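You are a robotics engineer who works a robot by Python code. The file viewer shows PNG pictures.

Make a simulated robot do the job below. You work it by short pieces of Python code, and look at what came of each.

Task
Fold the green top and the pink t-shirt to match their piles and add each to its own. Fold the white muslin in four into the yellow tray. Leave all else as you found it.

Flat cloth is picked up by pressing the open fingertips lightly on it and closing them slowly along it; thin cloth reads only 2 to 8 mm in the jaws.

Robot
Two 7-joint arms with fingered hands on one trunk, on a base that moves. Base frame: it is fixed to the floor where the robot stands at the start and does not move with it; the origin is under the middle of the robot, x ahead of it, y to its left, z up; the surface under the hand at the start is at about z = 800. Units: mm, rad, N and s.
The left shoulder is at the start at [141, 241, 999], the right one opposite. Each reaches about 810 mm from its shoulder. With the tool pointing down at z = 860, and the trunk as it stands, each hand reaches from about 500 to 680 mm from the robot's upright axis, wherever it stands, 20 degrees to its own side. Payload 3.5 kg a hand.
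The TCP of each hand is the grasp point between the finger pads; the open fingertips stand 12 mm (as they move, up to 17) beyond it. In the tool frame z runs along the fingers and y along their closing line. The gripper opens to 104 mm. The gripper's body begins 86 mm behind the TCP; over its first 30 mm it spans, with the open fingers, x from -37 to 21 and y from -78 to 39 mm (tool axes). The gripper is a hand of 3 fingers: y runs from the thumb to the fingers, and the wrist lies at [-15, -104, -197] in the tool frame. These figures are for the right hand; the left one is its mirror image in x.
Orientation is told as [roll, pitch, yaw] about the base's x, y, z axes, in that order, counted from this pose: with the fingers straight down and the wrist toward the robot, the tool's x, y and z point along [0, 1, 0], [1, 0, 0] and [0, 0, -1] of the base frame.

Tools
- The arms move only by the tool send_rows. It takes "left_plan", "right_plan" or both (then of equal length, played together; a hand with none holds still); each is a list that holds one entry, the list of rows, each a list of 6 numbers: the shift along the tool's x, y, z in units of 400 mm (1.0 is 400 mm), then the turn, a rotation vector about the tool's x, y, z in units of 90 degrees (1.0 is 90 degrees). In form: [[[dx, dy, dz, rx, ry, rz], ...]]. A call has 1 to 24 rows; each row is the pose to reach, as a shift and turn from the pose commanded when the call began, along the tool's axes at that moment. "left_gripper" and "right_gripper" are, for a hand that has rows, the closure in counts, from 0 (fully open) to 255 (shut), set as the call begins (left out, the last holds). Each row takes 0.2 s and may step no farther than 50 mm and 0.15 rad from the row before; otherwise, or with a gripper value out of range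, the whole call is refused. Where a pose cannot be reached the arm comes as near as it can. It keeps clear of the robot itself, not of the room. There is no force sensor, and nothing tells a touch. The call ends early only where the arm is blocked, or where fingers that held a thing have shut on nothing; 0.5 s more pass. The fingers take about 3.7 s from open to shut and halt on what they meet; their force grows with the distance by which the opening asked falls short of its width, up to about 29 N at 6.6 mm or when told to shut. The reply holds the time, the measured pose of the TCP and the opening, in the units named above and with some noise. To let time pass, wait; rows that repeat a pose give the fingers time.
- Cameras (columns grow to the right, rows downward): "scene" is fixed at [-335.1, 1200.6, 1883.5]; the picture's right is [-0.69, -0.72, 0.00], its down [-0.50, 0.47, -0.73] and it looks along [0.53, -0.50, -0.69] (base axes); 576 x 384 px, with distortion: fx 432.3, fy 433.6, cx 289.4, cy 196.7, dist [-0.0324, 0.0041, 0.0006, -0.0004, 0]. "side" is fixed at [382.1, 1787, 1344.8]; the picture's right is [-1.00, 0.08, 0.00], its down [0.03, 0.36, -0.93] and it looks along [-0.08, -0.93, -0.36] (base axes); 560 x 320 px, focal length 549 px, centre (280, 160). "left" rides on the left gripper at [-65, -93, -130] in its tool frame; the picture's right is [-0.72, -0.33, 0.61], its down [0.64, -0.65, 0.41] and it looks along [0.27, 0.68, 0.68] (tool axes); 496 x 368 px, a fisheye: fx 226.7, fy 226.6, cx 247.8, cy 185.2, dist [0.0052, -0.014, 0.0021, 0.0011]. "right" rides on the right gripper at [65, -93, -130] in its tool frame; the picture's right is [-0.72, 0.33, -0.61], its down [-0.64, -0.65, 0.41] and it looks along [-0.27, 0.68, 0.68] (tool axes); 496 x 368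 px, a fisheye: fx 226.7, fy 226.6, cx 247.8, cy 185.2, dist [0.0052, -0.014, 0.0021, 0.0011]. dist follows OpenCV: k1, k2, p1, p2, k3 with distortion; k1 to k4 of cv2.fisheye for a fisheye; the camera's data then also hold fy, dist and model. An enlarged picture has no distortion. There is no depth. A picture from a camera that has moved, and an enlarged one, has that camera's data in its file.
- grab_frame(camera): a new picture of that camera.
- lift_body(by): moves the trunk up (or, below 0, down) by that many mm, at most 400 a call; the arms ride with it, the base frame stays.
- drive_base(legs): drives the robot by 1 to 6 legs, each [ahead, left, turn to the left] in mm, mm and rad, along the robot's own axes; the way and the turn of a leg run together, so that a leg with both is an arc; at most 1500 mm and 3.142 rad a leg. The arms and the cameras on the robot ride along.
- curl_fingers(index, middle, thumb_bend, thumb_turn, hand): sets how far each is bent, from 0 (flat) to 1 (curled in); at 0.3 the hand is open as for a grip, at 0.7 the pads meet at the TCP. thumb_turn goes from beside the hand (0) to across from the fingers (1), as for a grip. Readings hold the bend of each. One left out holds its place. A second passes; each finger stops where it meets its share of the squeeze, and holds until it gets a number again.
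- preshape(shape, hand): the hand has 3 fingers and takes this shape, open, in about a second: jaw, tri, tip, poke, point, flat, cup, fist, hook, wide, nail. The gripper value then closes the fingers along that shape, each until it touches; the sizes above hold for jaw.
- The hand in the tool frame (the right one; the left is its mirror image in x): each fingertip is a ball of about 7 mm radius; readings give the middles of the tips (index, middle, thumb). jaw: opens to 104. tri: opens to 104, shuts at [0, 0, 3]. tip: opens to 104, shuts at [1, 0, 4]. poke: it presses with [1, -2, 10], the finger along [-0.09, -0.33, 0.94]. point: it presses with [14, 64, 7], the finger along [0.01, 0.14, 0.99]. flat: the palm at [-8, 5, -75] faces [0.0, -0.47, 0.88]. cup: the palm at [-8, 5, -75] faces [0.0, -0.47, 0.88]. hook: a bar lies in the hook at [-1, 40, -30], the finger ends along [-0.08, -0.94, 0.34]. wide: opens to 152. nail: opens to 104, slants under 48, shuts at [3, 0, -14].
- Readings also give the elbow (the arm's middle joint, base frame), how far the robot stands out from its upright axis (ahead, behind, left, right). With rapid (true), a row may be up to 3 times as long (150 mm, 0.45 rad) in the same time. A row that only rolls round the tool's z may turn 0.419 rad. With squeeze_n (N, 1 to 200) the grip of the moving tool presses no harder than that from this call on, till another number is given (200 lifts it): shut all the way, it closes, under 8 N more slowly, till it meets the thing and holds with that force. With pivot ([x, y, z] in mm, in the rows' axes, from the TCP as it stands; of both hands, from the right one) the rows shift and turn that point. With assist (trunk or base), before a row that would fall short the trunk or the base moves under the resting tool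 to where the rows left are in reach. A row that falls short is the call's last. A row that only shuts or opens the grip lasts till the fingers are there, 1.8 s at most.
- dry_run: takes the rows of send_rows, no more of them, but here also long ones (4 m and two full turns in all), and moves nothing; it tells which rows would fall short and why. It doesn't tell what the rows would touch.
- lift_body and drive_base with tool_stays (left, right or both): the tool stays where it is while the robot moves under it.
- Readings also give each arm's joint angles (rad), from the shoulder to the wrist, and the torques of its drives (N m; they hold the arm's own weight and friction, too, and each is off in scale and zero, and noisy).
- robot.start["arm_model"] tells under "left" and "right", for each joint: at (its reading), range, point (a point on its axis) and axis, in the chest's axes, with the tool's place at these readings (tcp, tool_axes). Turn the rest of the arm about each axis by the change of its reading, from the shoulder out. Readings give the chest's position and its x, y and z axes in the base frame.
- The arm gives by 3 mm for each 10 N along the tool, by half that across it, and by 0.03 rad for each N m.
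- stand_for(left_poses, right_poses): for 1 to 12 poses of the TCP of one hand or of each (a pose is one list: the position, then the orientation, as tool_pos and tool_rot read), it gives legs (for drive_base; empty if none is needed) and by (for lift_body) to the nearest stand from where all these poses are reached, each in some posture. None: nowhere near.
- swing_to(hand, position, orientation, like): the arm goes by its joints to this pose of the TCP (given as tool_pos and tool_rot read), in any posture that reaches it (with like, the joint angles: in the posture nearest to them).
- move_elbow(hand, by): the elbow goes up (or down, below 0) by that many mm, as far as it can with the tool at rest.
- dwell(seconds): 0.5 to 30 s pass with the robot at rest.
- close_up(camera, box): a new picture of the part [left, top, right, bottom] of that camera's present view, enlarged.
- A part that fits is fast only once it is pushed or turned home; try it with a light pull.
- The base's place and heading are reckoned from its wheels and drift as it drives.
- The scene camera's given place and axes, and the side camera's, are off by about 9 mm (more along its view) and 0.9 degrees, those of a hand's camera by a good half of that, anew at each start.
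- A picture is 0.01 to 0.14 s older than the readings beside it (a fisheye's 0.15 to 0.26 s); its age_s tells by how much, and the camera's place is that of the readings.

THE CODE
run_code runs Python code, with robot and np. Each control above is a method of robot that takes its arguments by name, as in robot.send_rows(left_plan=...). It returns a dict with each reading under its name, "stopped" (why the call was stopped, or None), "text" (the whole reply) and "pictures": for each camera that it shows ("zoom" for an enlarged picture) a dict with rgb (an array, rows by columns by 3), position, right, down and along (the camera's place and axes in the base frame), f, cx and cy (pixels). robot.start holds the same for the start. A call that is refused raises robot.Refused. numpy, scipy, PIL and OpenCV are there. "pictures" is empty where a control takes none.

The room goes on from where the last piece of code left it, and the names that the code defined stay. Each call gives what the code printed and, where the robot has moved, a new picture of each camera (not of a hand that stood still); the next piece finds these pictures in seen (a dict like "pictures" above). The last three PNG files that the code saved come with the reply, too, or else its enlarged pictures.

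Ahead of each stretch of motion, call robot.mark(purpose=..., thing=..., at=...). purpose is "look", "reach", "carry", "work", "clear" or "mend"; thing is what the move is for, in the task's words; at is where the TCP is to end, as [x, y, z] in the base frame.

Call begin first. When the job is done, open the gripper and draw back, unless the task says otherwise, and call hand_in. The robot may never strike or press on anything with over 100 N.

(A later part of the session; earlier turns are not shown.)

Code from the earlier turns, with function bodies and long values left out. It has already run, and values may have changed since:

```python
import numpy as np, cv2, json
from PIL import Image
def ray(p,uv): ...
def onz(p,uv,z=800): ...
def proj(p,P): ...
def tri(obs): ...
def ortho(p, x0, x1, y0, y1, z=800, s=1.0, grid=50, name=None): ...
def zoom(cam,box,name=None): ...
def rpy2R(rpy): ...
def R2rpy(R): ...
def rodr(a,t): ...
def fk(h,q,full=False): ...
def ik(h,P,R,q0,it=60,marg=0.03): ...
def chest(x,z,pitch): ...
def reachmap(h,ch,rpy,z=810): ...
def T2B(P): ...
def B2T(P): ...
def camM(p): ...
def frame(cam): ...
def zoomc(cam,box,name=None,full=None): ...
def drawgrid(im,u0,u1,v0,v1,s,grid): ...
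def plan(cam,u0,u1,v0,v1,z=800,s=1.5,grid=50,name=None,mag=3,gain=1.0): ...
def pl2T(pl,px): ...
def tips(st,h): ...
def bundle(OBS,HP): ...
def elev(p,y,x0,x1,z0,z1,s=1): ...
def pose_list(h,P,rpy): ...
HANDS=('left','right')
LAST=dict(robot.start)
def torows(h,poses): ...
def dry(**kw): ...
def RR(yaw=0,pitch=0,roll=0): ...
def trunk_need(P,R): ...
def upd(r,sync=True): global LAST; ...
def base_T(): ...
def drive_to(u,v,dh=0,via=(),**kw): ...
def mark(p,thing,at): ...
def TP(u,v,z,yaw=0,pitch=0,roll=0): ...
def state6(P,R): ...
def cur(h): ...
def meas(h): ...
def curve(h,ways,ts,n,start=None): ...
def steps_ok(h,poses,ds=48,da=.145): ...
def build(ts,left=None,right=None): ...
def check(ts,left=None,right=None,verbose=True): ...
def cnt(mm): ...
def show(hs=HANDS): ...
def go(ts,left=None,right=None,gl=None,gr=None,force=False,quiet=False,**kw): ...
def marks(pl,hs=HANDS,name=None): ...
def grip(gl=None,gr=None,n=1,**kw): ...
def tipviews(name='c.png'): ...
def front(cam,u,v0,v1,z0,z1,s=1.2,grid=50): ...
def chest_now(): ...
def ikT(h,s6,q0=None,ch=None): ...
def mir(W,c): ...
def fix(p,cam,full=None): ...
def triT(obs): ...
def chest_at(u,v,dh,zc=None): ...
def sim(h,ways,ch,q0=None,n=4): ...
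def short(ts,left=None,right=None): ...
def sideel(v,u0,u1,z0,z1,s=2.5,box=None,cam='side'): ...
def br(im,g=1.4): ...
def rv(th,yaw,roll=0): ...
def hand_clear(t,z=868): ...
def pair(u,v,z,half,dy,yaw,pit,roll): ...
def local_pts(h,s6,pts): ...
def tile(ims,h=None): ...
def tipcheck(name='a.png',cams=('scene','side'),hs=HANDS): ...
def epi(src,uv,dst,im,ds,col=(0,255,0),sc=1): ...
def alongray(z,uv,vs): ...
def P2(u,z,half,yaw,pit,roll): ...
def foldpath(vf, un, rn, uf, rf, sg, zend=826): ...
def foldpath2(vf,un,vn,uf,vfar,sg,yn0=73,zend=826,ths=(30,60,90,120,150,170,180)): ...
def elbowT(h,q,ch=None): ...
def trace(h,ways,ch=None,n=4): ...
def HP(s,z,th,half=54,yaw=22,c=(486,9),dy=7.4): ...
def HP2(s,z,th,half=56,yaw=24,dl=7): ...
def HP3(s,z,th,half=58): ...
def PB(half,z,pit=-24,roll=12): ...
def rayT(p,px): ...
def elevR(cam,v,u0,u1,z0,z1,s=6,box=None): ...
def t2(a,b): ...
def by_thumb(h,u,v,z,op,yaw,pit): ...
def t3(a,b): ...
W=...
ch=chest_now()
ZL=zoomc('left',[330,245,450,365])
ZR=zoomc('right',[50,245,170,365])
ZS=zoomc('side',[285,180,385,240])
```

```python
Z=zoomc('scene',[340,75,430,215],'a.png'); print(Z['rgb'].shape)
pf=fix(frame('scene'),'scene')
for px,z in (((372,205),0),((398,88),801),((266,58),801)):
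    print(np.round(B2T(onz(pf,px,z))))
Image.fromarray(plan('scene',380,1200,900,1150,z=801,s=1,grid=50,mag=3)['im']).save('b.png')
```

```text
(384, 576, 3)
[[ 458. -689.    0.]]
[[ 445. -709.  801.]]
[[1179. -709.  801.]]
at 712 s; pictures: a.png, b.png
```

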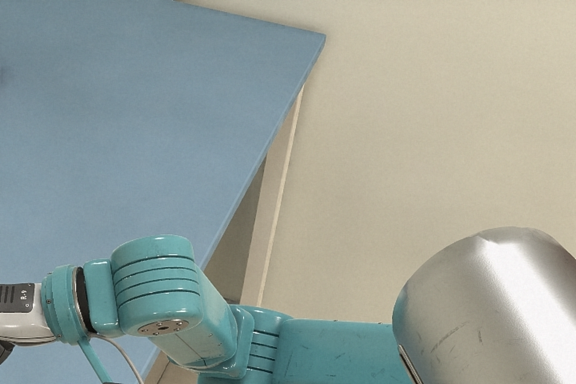

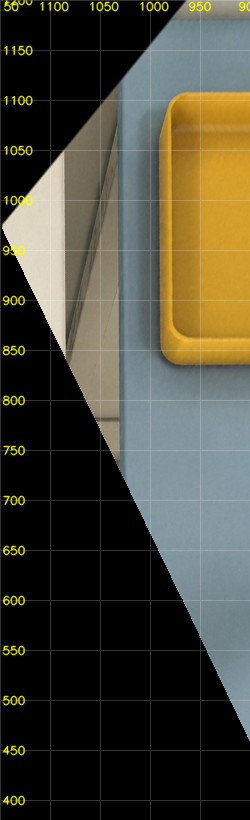

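```python
GB=(260,765,7)
ch=chest_at(*GB)
W=[pair(848,875,1170,48,0,20,-32,0),pair(880,875,1100,48,0,20,-32,0),pair(1030,875,950,48,0,20,-32,0),pair(965,875,890,48,0,20,-28,0),pair(895,875,826,48,0,20,-22,0)]
b0=base_T(); print(b0)
def pre(w):
    a=np.radians(b0[2]-GB[2]); d=np.array(w[:2])-np.array(GB[:2]); c,s=np.cos(a),np.sin(a)
    return [b0[0]+c*d[0]-s*d[1],b0[1]+s*d[0]+c*d[1],w[2],w[3]+b0[2]-GB[2],w[4],w[5]]
PL,PR=pre(W[0][0]),pre(W[0][1]); print(np.round(PL,1),np.round(PR,1))
trace('left',[w[0] for w in W],ch,n=8); trace('right',[w[1] for w in W],ch,n=8)
print(check([4],[PL],[PR]))
```

```text
[-5.99864487e+01  6.85779204e+02 -3.85970021e-01]
[ 543.4  766.9 1170.   -27.4  -32.     0. ] [ 531.1  671.7 1170.    12.6  -32.     0. ]
ok [ 1.22  0.38 -0.53  1.91  0.64 -1.38  0.4 ] elbow [ 551. 1142. 1071.] wrist [ 671. 1003. 1282.]
ok [ 1.09  0.38 -0.58  1.81  0.57 -1.18  0.34] elbow [ 533. 1138. 1035.] wrist [ 704. 1003. 1212.]
ok [ 1.25  0.08 -0.72  0.69  0.91 -0.44 -0.26] elbow [ 578. 1052. 1067.] wrist [ 854. 1003. 1062.]
ok [ 0.98  0.21 -0.7   1.11  0.59 -0.57  0.05] elbow [ 531. 1087. 1000.] wrist [ 797. 1000. 1015.]
ok [ 0.77  0.29 -0.69  1.36  0.45 -0.68  0.16] elbow [ 481. 1103.  958.] wrist [740. 996. 970.]
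ok [ 1.28  0.1  -0.71  1.88  0.2  -1.63  0.66] elbow [ 643.  558. 1077.] wrist [ 672.  747. 1282.]
ok [ 1.14  0.15 -0.76  1.81  0.13 -1.41  0.68] elbow [ 626.  541. 1039.] wrist [ 704.  747. 1212.]
ok [ 1.19  0.02 -0.8   0.86  0.09 -0.6   0.64] elbow [ 627.  583. 1049.] wrist [ 854.  747. 1062.]
ok [ 0.97  0.09 -0.82  1.17 -0.02 -0.75  0.72] elbow [595. 557. 994.] wrist [ 796.  750. 1015.]
ok [ 0.79  0.13 -0.86  1.36 -0.09 -0.87  0.77] elbow [558. 543. 955.] wrist [740. 754. 970.]
rows 4 OK
True
at 712 s; pictures: scene, side
```

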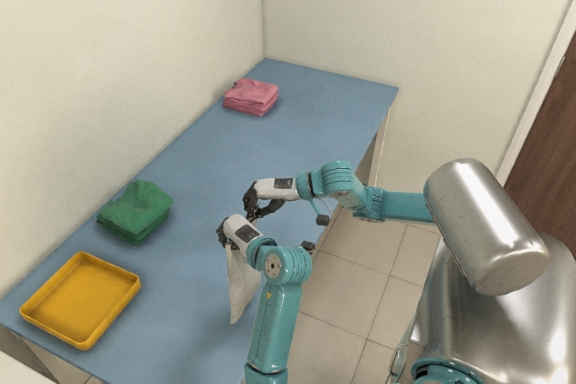

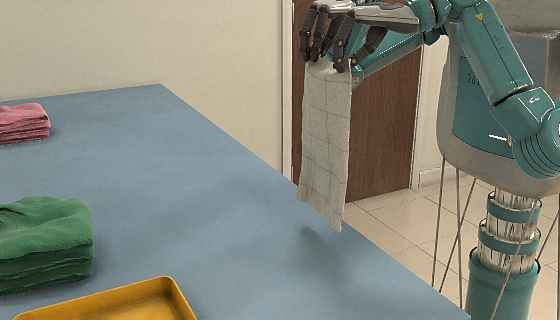

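```python
mark('carry','white muslin',[848,875,1170])
go([4],[PL],[PR],quiet=True)
drive_to(*GB); show()
a=plan('left',780,1110,710,1040,z=846,s=2,grid=20)['im']; b=plan('right',780,1110,710,1040,z=846,s=2,grid=20)['im']
Image.fromarray(tile([a,b])).save('a.png')
Image.fromarray(plan('scene',780,1110,710,1040,z=846,s=2,grid=20,mag=6)['im']).save('b.png')
```

```text
base [268.2 766.2   6.7] stopped None
left at [853.8, 921.7, 1168.7, -20.0, -32.0, -0.4] err [0.0, 0.0, 0.0] gap 0.0 tips [[-6.4, 2.1, 4.7], [11.5, -1.3, 4.4], [0.7, -9.1, 3.6]] elbow [557.0, 1141.0, 1069.0]
right at [853.3, 827.7, 1168.2, 20.4, -31.7, 0.0] err [0.0, 0.0, 0.0] gap 0.0 tips [[6.6, 1.9, 4.5], [-10.5, 1.2, 5.0], [-0.4, -8.2, 3.1]] elbow [657.0, 533.0, 1101.0]
at 718 s; pictures: scene, right, left, side, a.png, b.png
```

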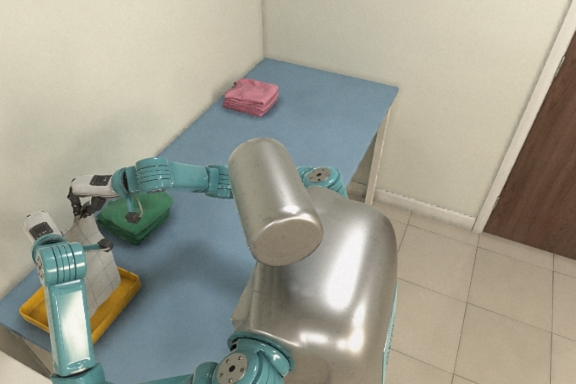

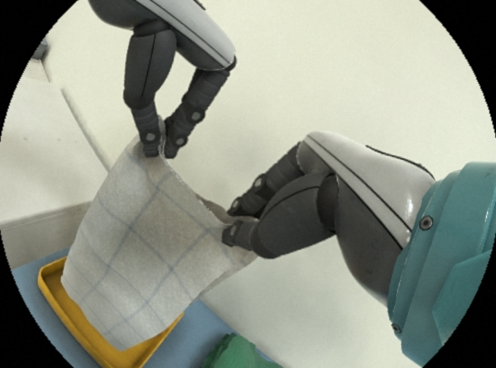

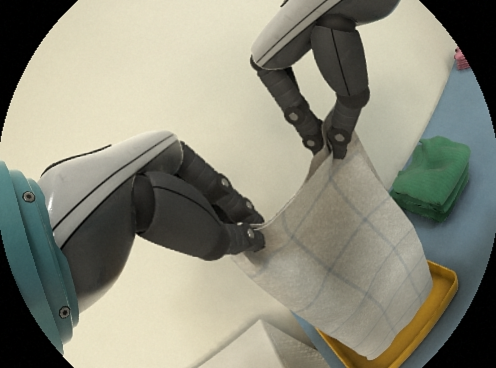

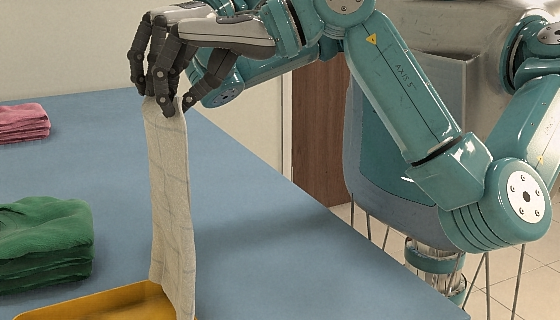

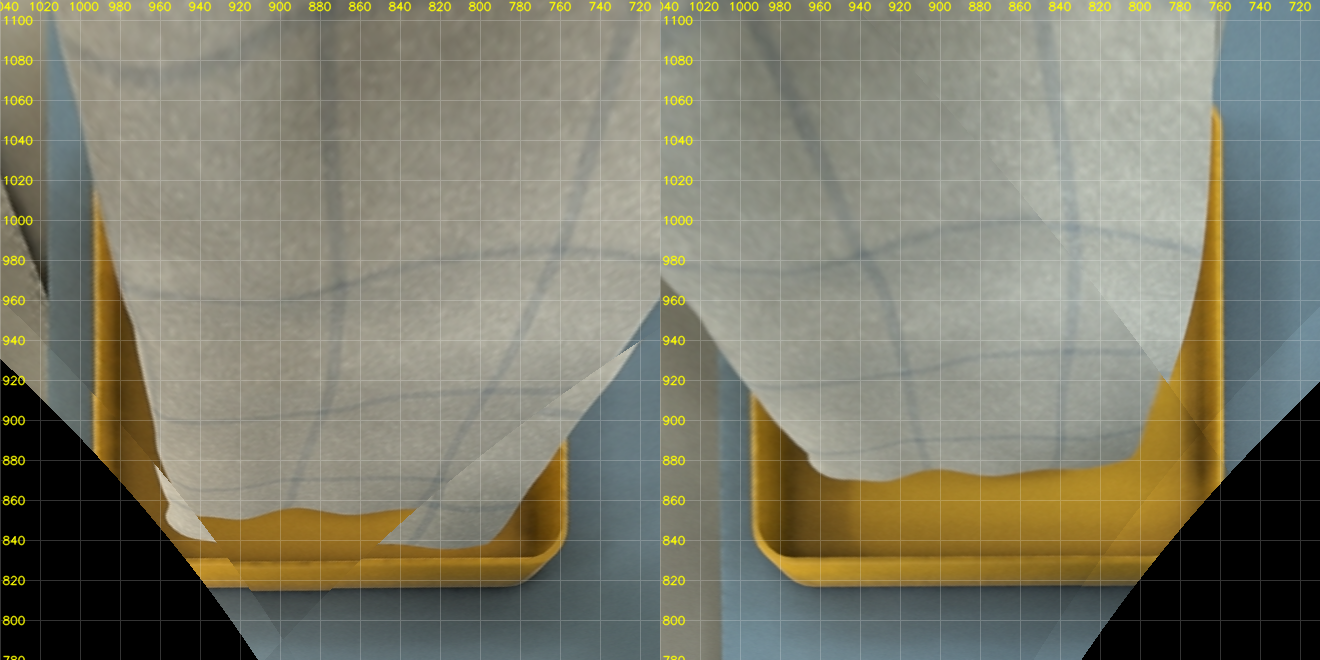

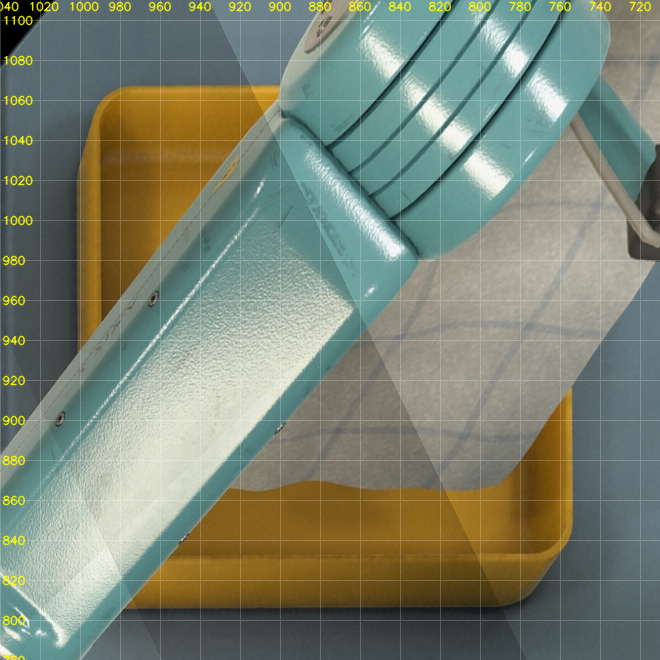

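```python
mark('work','white muslin',[1028,875,963])
W=[pair(855,875.5,1138,48,0,20,-32,0),pair(862,875.5,1110,48,0,20,-32,0),pair(886,875.5,1097,48,0,20,-32,0),pair(932,875.5,1060,48,0,20,-32,0)]
go([3,7,11,16],[w[0] for w in W],[w[1] for w in W])
a=plan('left',800,1000,740,1010,z=806,s=2.4,grid=20)['im']; b=plan('right',800,1000,740,1010,z=806,s=2.4,grid=20)['im']
Image.fromarray(tile([a,b])).save('a.png')
zoom('scene',[15,240,150,350],'b.png'); zoom('side',[60,230,220,320],'c.png')
```

```text
left at [929.7, 922.3, 1061.2, -19.9, -32.3, -0.1] err [-2.3, -1.2, 1.2] gap 0.0 tips [[-6.4, 2.1, 4.7], [11.5, -1.3, 4.4], [0.7, -9.1, 3.6]] elbow [544.0, 1121.0, 1029.0]
right at [929.7, 827.8, 1061.1, 20.0, -32.2, 0.1] err [-2.3, 0.3, 1.1] gap 0.0 tips [[6.6, 1.9, 4.5], [-10.5, 1.2, 5.0], [-0.4, -8.2, 3.1]] elbow [641.0, 518.0, 1059.0]
at 722 s; pictures: scene, right, left, side, a.png, b.png, c.png
```

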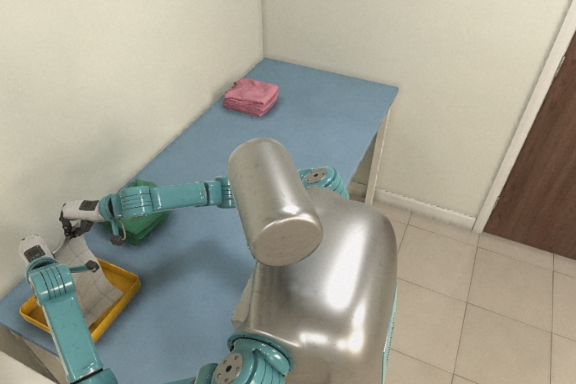

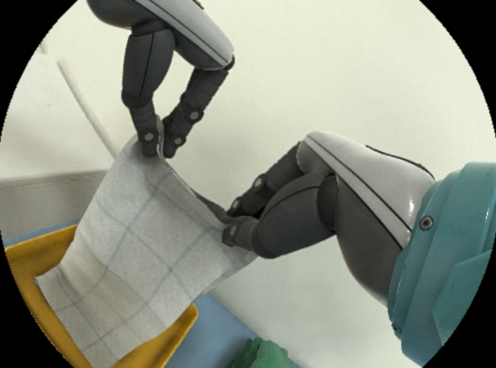

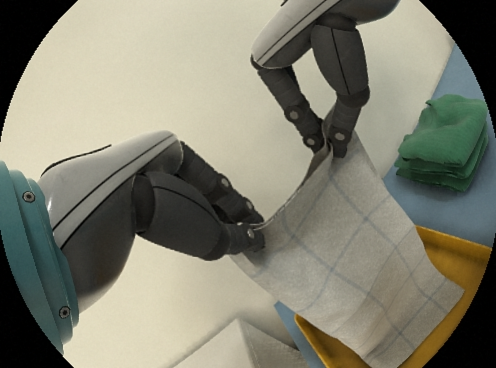

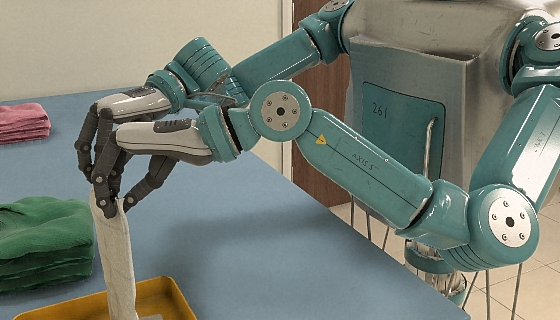

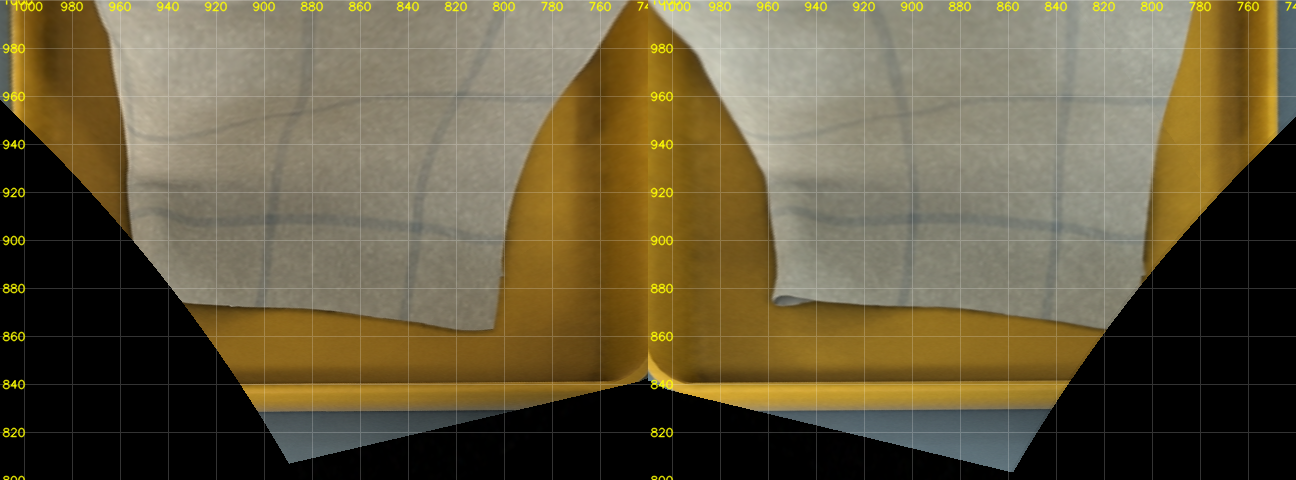

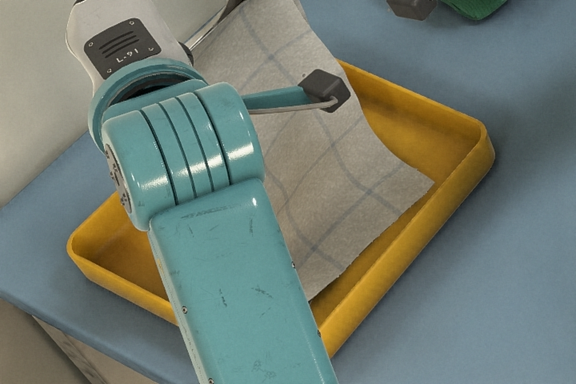

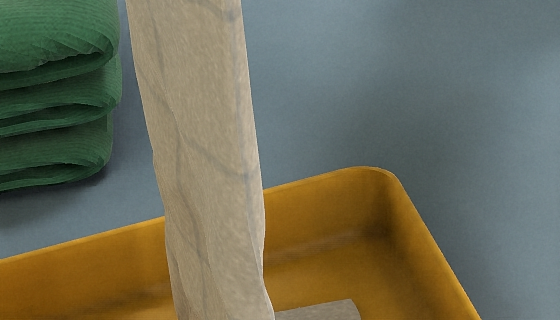

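```python
a=zoom('right',[90,310,160,368])['rgb']; b=zoom('left',[425,255,485,315])['rgb']
Image.fromarray(np.clip(tile([a,b])*1.4,0,255).astype(np.uint8)).save('a.png')
zoom('scene',[85,265,135,310],'b.png')
```

```text
at 722 s; pictures: a.png, b.png
```

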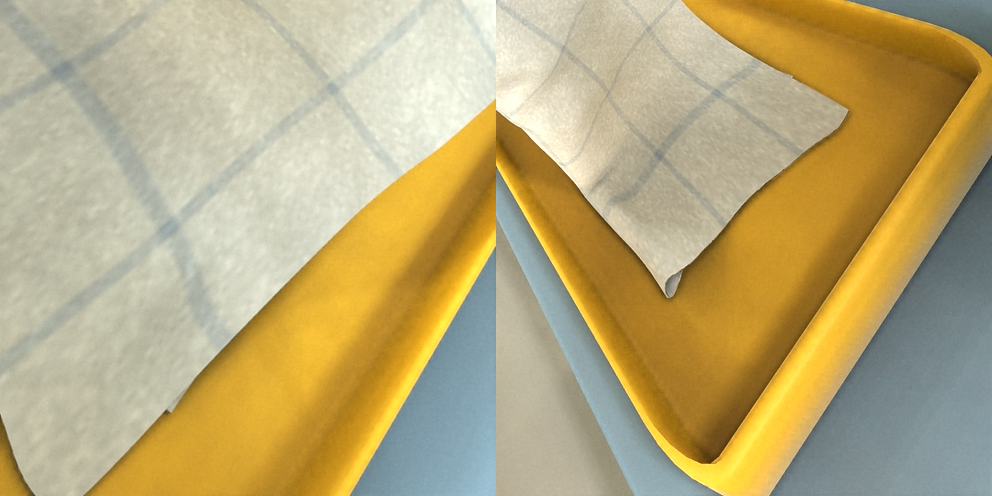

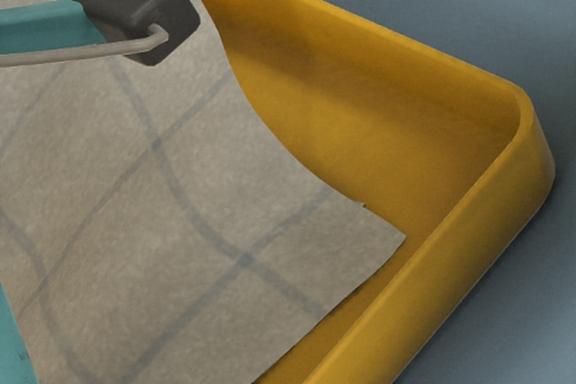

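```python
W=[pair(980,876,1012,48,0,20,-32,0),pair(1026,876,964,48,0,20,-32,0)]
go([5,11],[w[0] for w in W],[w[1] for w in W])
a=plan('left',830,1090,740,1010,z=806,s=2.4,grid=20)['im']; b=plan('right',830,1090,740,1010,z=806,s=2.4,grid=20)['im']
Image.fromarray(tile([a,b])).save('a.png')
zoom('scene',[5,230,150,350],'b.png'); zoom('side',[0,220,175,320],'c.png')
```

```text
left at [1024.5, 922.3, 965.5, -19.9, -32.2, -0.1] err [-1.5, -1.7, 1.5] gap 0.0 tips [[-6.4, 2.1, 4.7], [11.5, -1.3, 4.4], [0.7, -9.1, 3.6]] elbow [576.0, 1066.0, 1054.0]
right at [1023.9, 828.1, 965.4, 20.0, -32.2, 0.1] err [-2.1, 0.1, 1.4] gap 0.0 tips [[6.6, 1.9, 4.5], [-10.5, 1.2, 5.0], [-0.4, -8.2, 3.1]] elbow [638.0, 563.0, 1056.0]
at 725 s; pictures: scene, right, left, side, a.png, b.png, c.png
```

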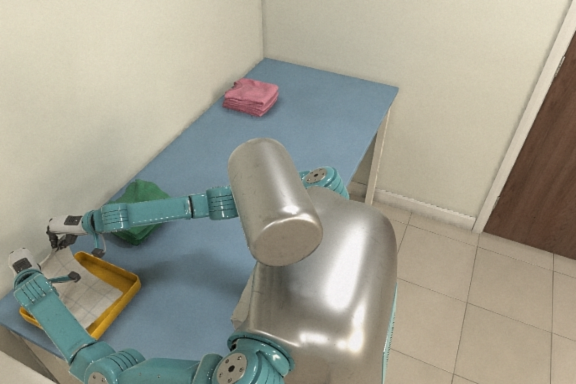

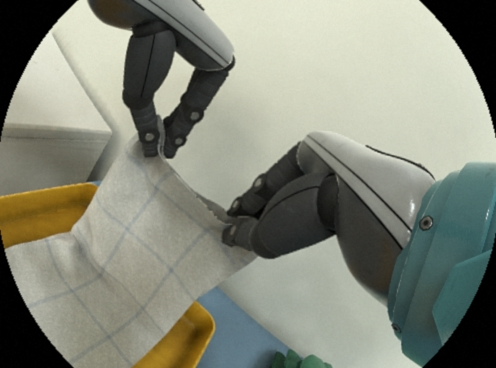

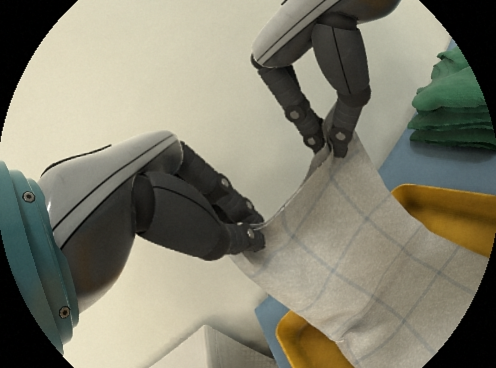

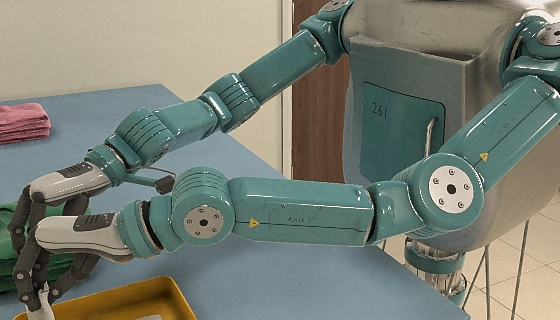

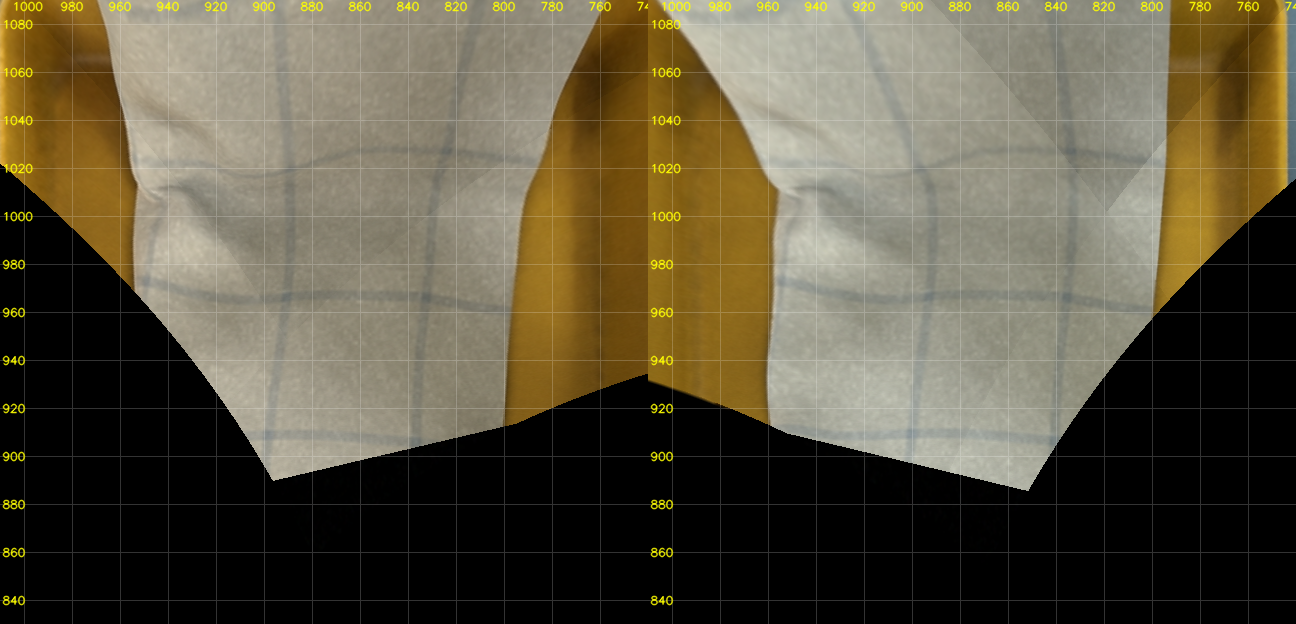

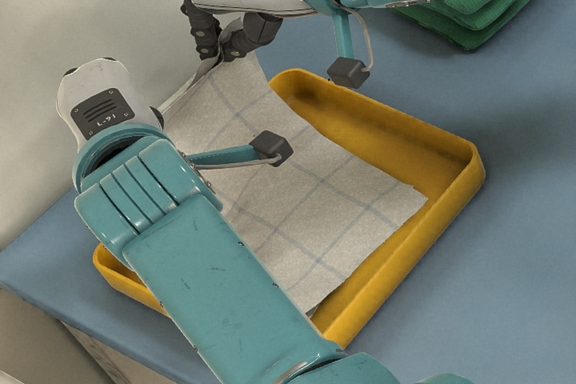

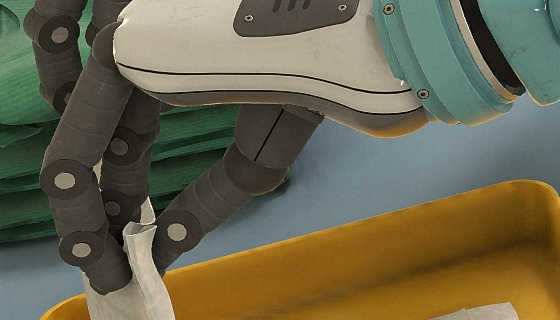

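```python
mark('work','white muslin',[893,879,827])
W=[pair(1040,876,951,48,0,20,-32,0),pair(1008,877,937,48,0,20,-32,0),pair(952,878,887,48,0,20,-32,0),pair(910,879,846,48,0,20,-32,0),pair(895,879,832,48,0,20,-32,0)]
go([3,7,13,18,21],[w[0] for w in W],[w[1] for w in W])
a=plan('left',830,1090,740,1010,z=812,s=2.4,grid=20)['im']; b=plan('right',830,1090,740,1010,z=812,s=2.4,grid=20)['im']
Image.fromarray(tile([a,b])).save('a.png')
zoom('scene',[5,230,150,350],'b.png')
Image.fromarray(np.hstack([zoom('left',[190,110,390,310])['rgb'],zoom('right',[106,110,306,310])['rgb']])).save('c.png')
```

```text
left at [893.5, 925.3, 832.7, -19.9, -32.3, -0.1] err [-1.5, -1.7, 0.7] gap 0.0 tips [[-6.4, 2.1, 4.7], [11.5, -1.3, 4.4], [0.7, -9.1, 3.6]] elbow [454.0, 1100.0, 934.0]
right at [893.4, 831.3, 832.8, 20.0, -32.2, 0.1] err [-1.6, 0.3, 0.8] gap 0.0 tips [[6.6, 1.9, 4.5], [-10.5, 1.2, 5.0], [-0.4, -8.2, 3.1]] elbow [555.0, 523.0, 949.0]
at 730 s; pictures: scene, right, left, side, a.png, b.png, c.png
```

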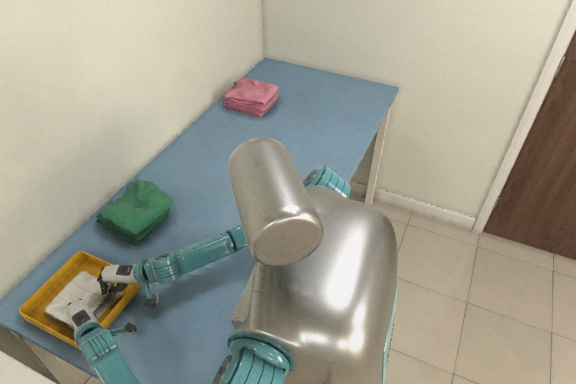

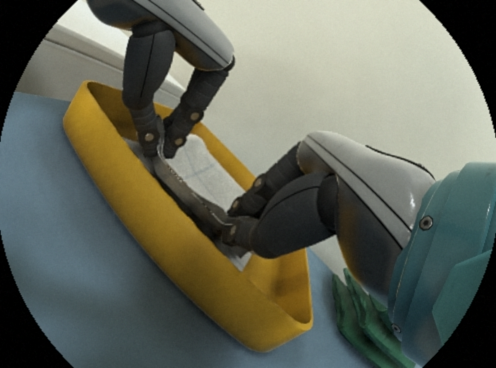

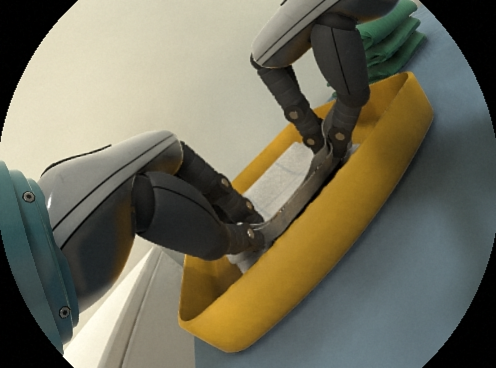

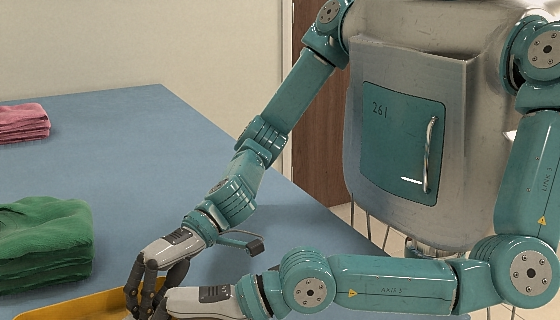

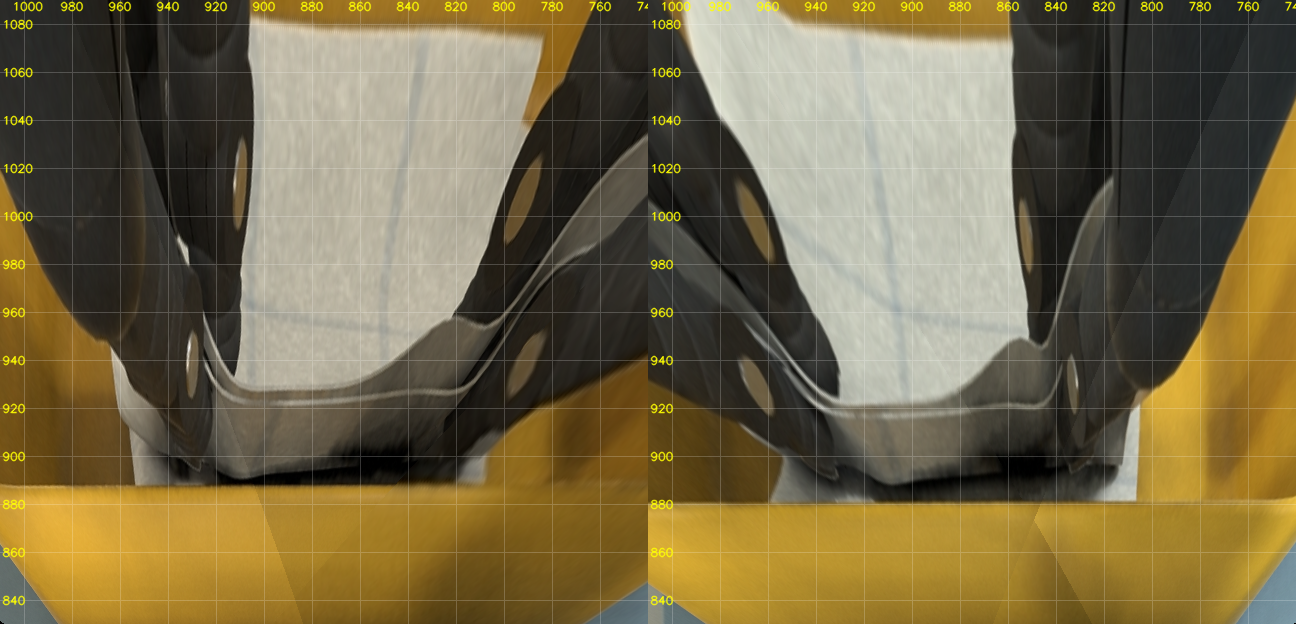

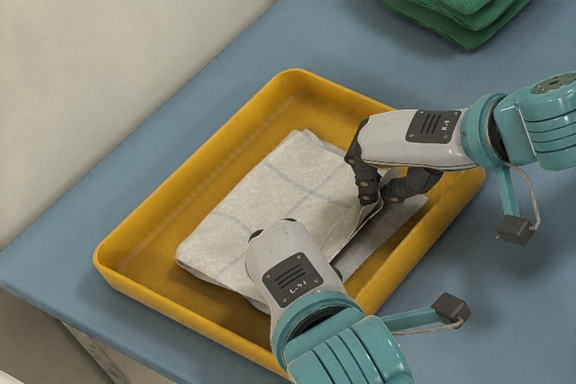

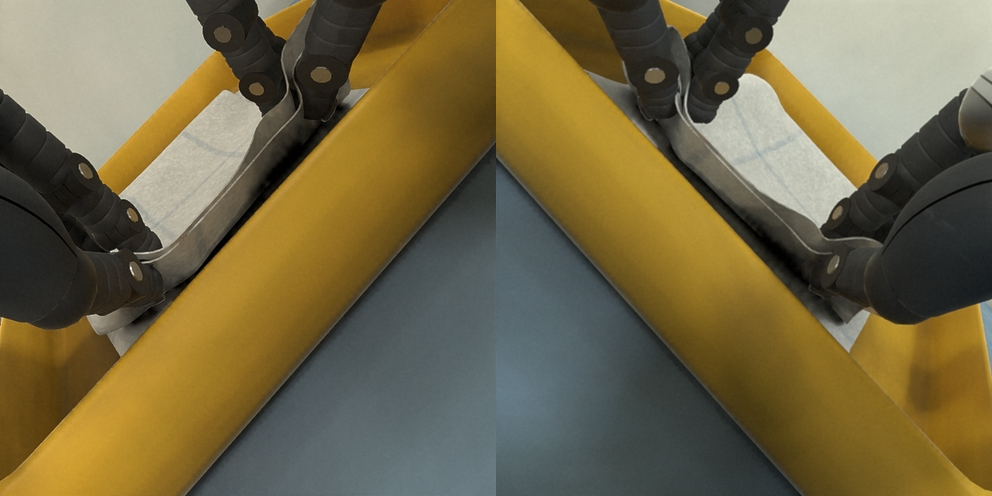

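```python
a=plan('scene',820,1080,750,1000,z=808,s=2.6,grid=20,mag=6,gain=1.2)['im']
Image.fromarray(a).save('a.png')
zoom('scene',[80,268,130,308],'b.png')
ZL=zoomc('left',[225,120,365,260]); ZR=zoomc('right',[131,120,271,260])
Image.fromarray(np.clip(np.hstack([ZL['rgb'],ZR['rgb']])*1.4,0,255).astype(np.uint8)).save('c.png')
```

```text
at 730 s; pictures: a.png, b.png, c.png
```

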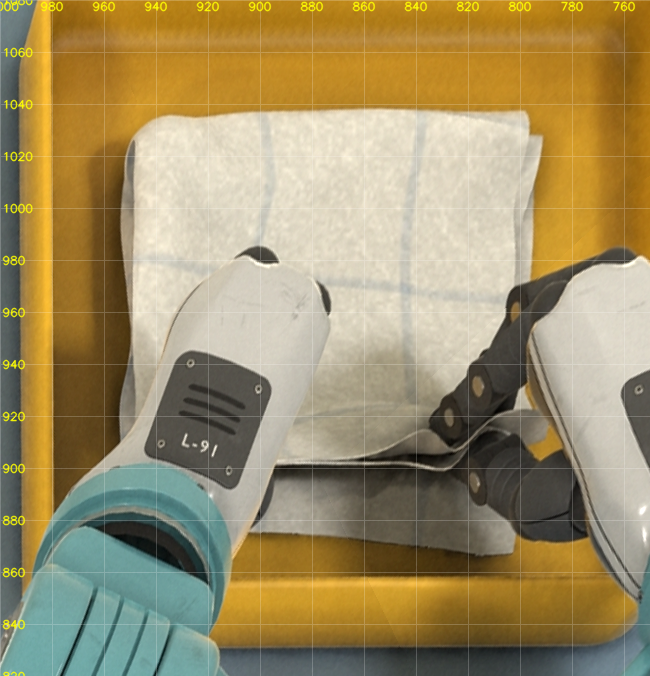

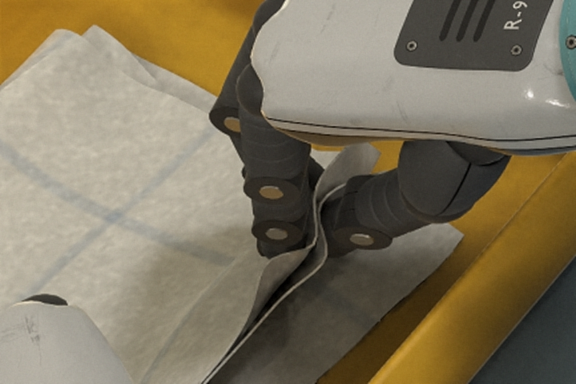

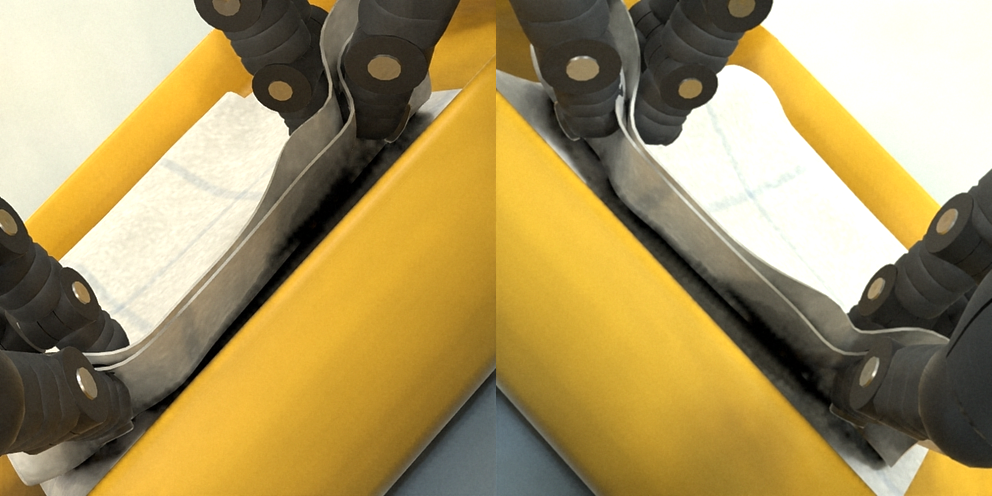

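```python
mark('clear','white muslin',[800,879,960])
W=[pair(894,879,828,47.5,0,20,-32,0)]
go([1],[w[0] for w in W],[w[1] for w in W],quiet=True)
W=[pair(901,879,834,45,0,20,-32,0),pair(902,879,835,44.5,0,20,-32,0)]
go([4,5],[w[0] for w in W],[w[1] for w in W],gl=26,gr=26,quiet=True)
W=[pair(884,879,858,50,0,20,-32,0),pair(862,879,905,62,0,20,-28,0),pair(840,879,960,85,0,20,-15,0)]
go([3,6,10],[w[0] for w in W],[w[1] for w in W])
a=plan('left',830,1090,740,1010,z=812,s=2.4,grid=20)['im']; b=plan('right',830,1090,740,1010,z=812,s=2.4,grid=20)['im']
Image.fromarray(tile([a,b])).save('a.png')
zoom('scene',[5,230,150,350],'b.png')
```

```text
left at [838.5, 963.8, 960.8, -20.1, -15.1, 0.0] err [-1.5, -0.2, 0.8] gap 26.7 tips [[-6.1, 19.6, 4.4], [10.6, 19.9, 3.5], [0.5, -21.4, 3.0]] elbow [489.0, 1154.0, 988.0]
right at [838.1, 793.1, 960.9, 20.1, -15.1, -0.1] err [-1.9, -0.9, 0.9] gap 26.5 tips [[7.0, 19.7, 4.0], [-10.8, 20.2, 4.6], [-0.7, -20.8, 3.0]] elbow [603.0, 494.0, 1002.0]
at 734 s; pictures: scene, right, left, side, a.png, b.png
```

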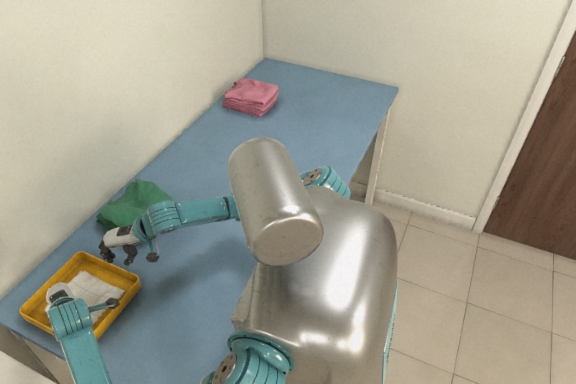

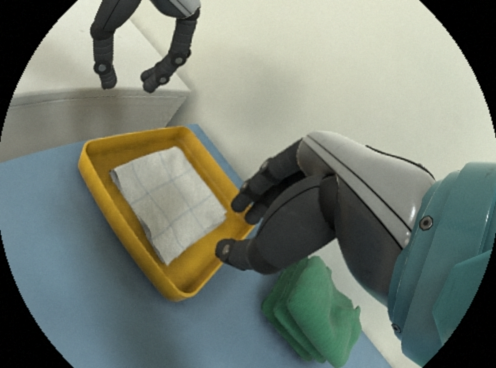

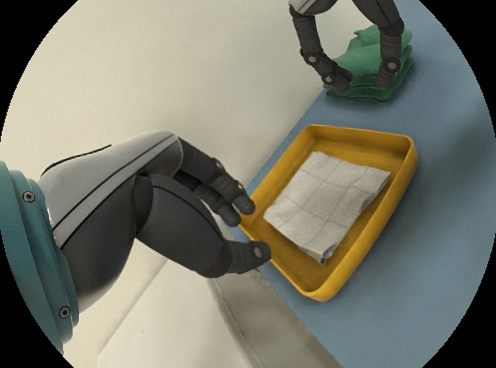

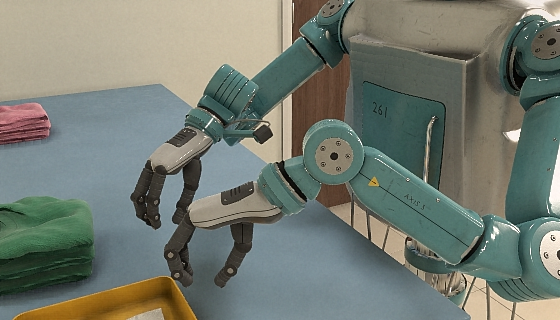

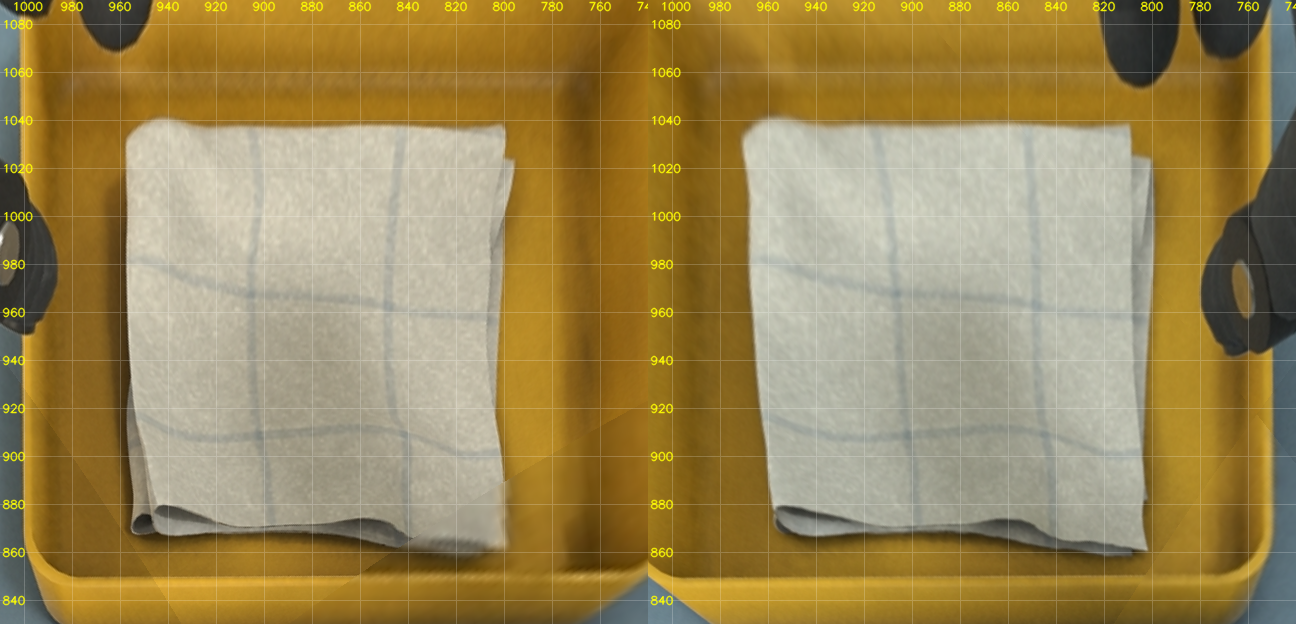

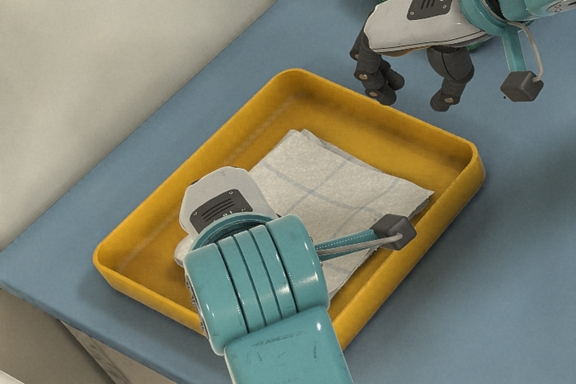

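```python
mark('clear','white muslin',[700,850,1020])
go([10],[[715,1000,1015,-10,-12,0]],[[735,690,1015,20,-12,0]],gl=104,gr=104)
a=zoom('scene',[5,165,195,355])['rgb']; b=zoom('scene',[210,65,295,125])['rgb']
Image.fromarray(tile([a,b])).save('a.png')
a=zoom('side',[0,185,130,300])['rgb']; b=zoom('side',[0,90,80,150])['rgb']
Image.fromarray(tile([a,b])).save('b.png')
Image.fromarray(plan('scene',800,1160,420,1020,z=860,s=1.8,grid=50,mag=5)['im']).save('c.png')
```

```text
left at [713.1, 1000.1, 1015.6, -10.3, -12.3, -0.1] err [-1.9, 0.1, 0.6] gap 95.9 tips [[-6.0, 58.6, 2.8], [10.5, 58.5, 4.7], [0.8, -60.3, 1.4]] elbow [449.0, 1198.0, 991.0]
right at [733.4, 689.6, 1015.8, 19.8, -12.2, -0.2] err [-1.6, -0.4, 0.8] gap 101.0 tips [[6.0, 58.0, 2.7], [-10.7, 59.4, 3.8], [0.0, -59.4, 2.2]] elbow [578.0, 414.0, 1008.0]
at 739 s; pictures: scene, right, left, side, a.png, b.png, c.png
```

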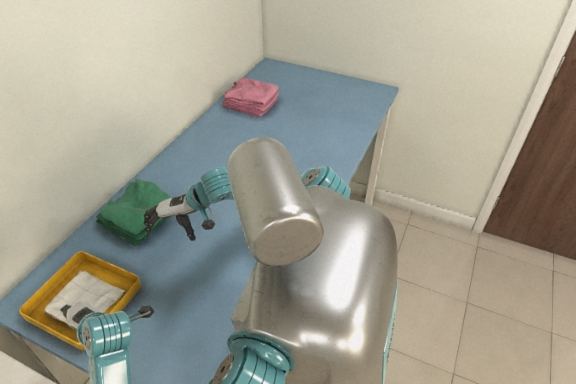

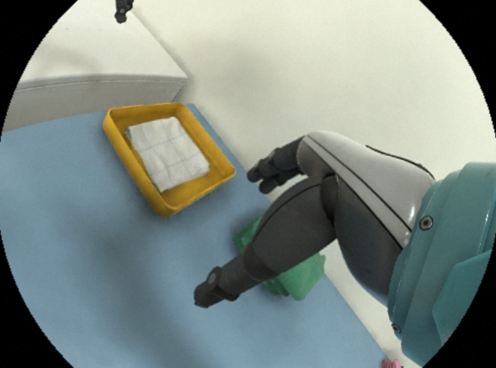

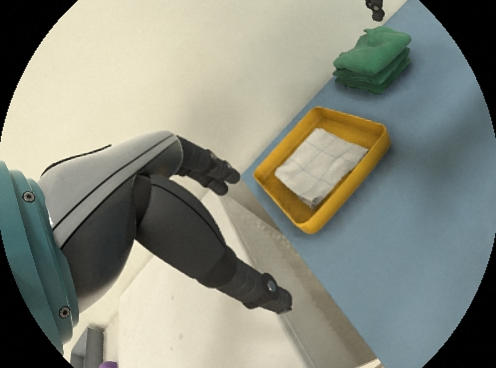

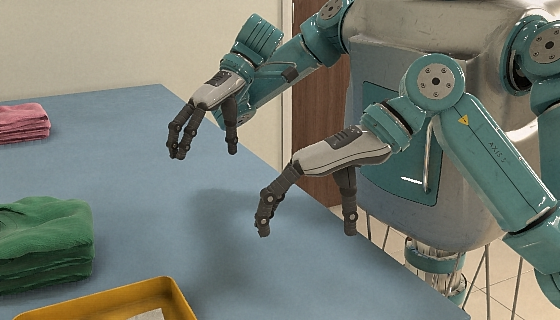

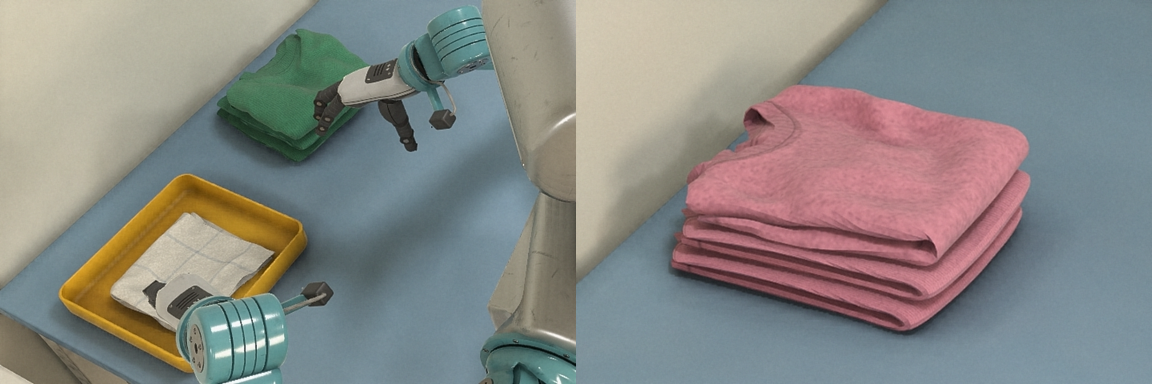

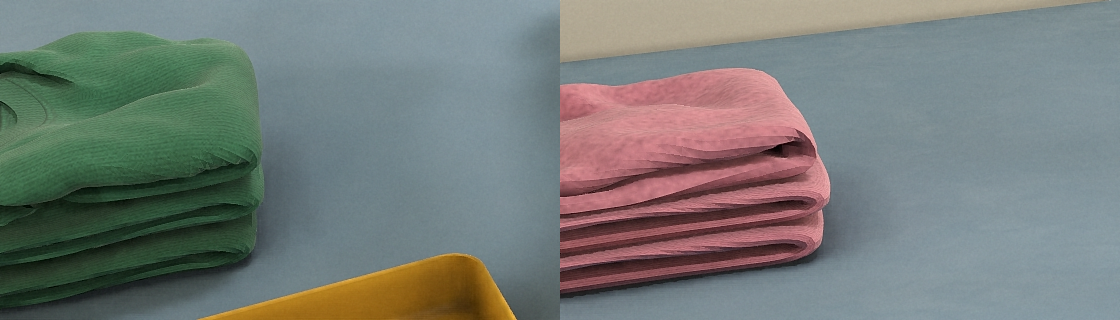

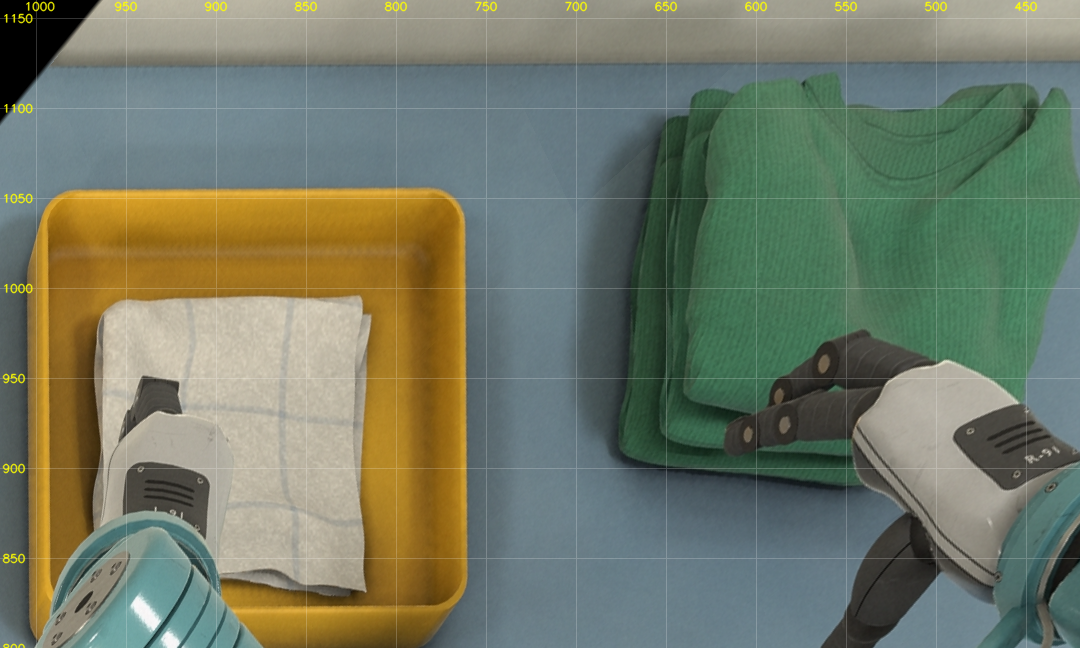

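Request:
hand_in()

```text
Handed in.
```

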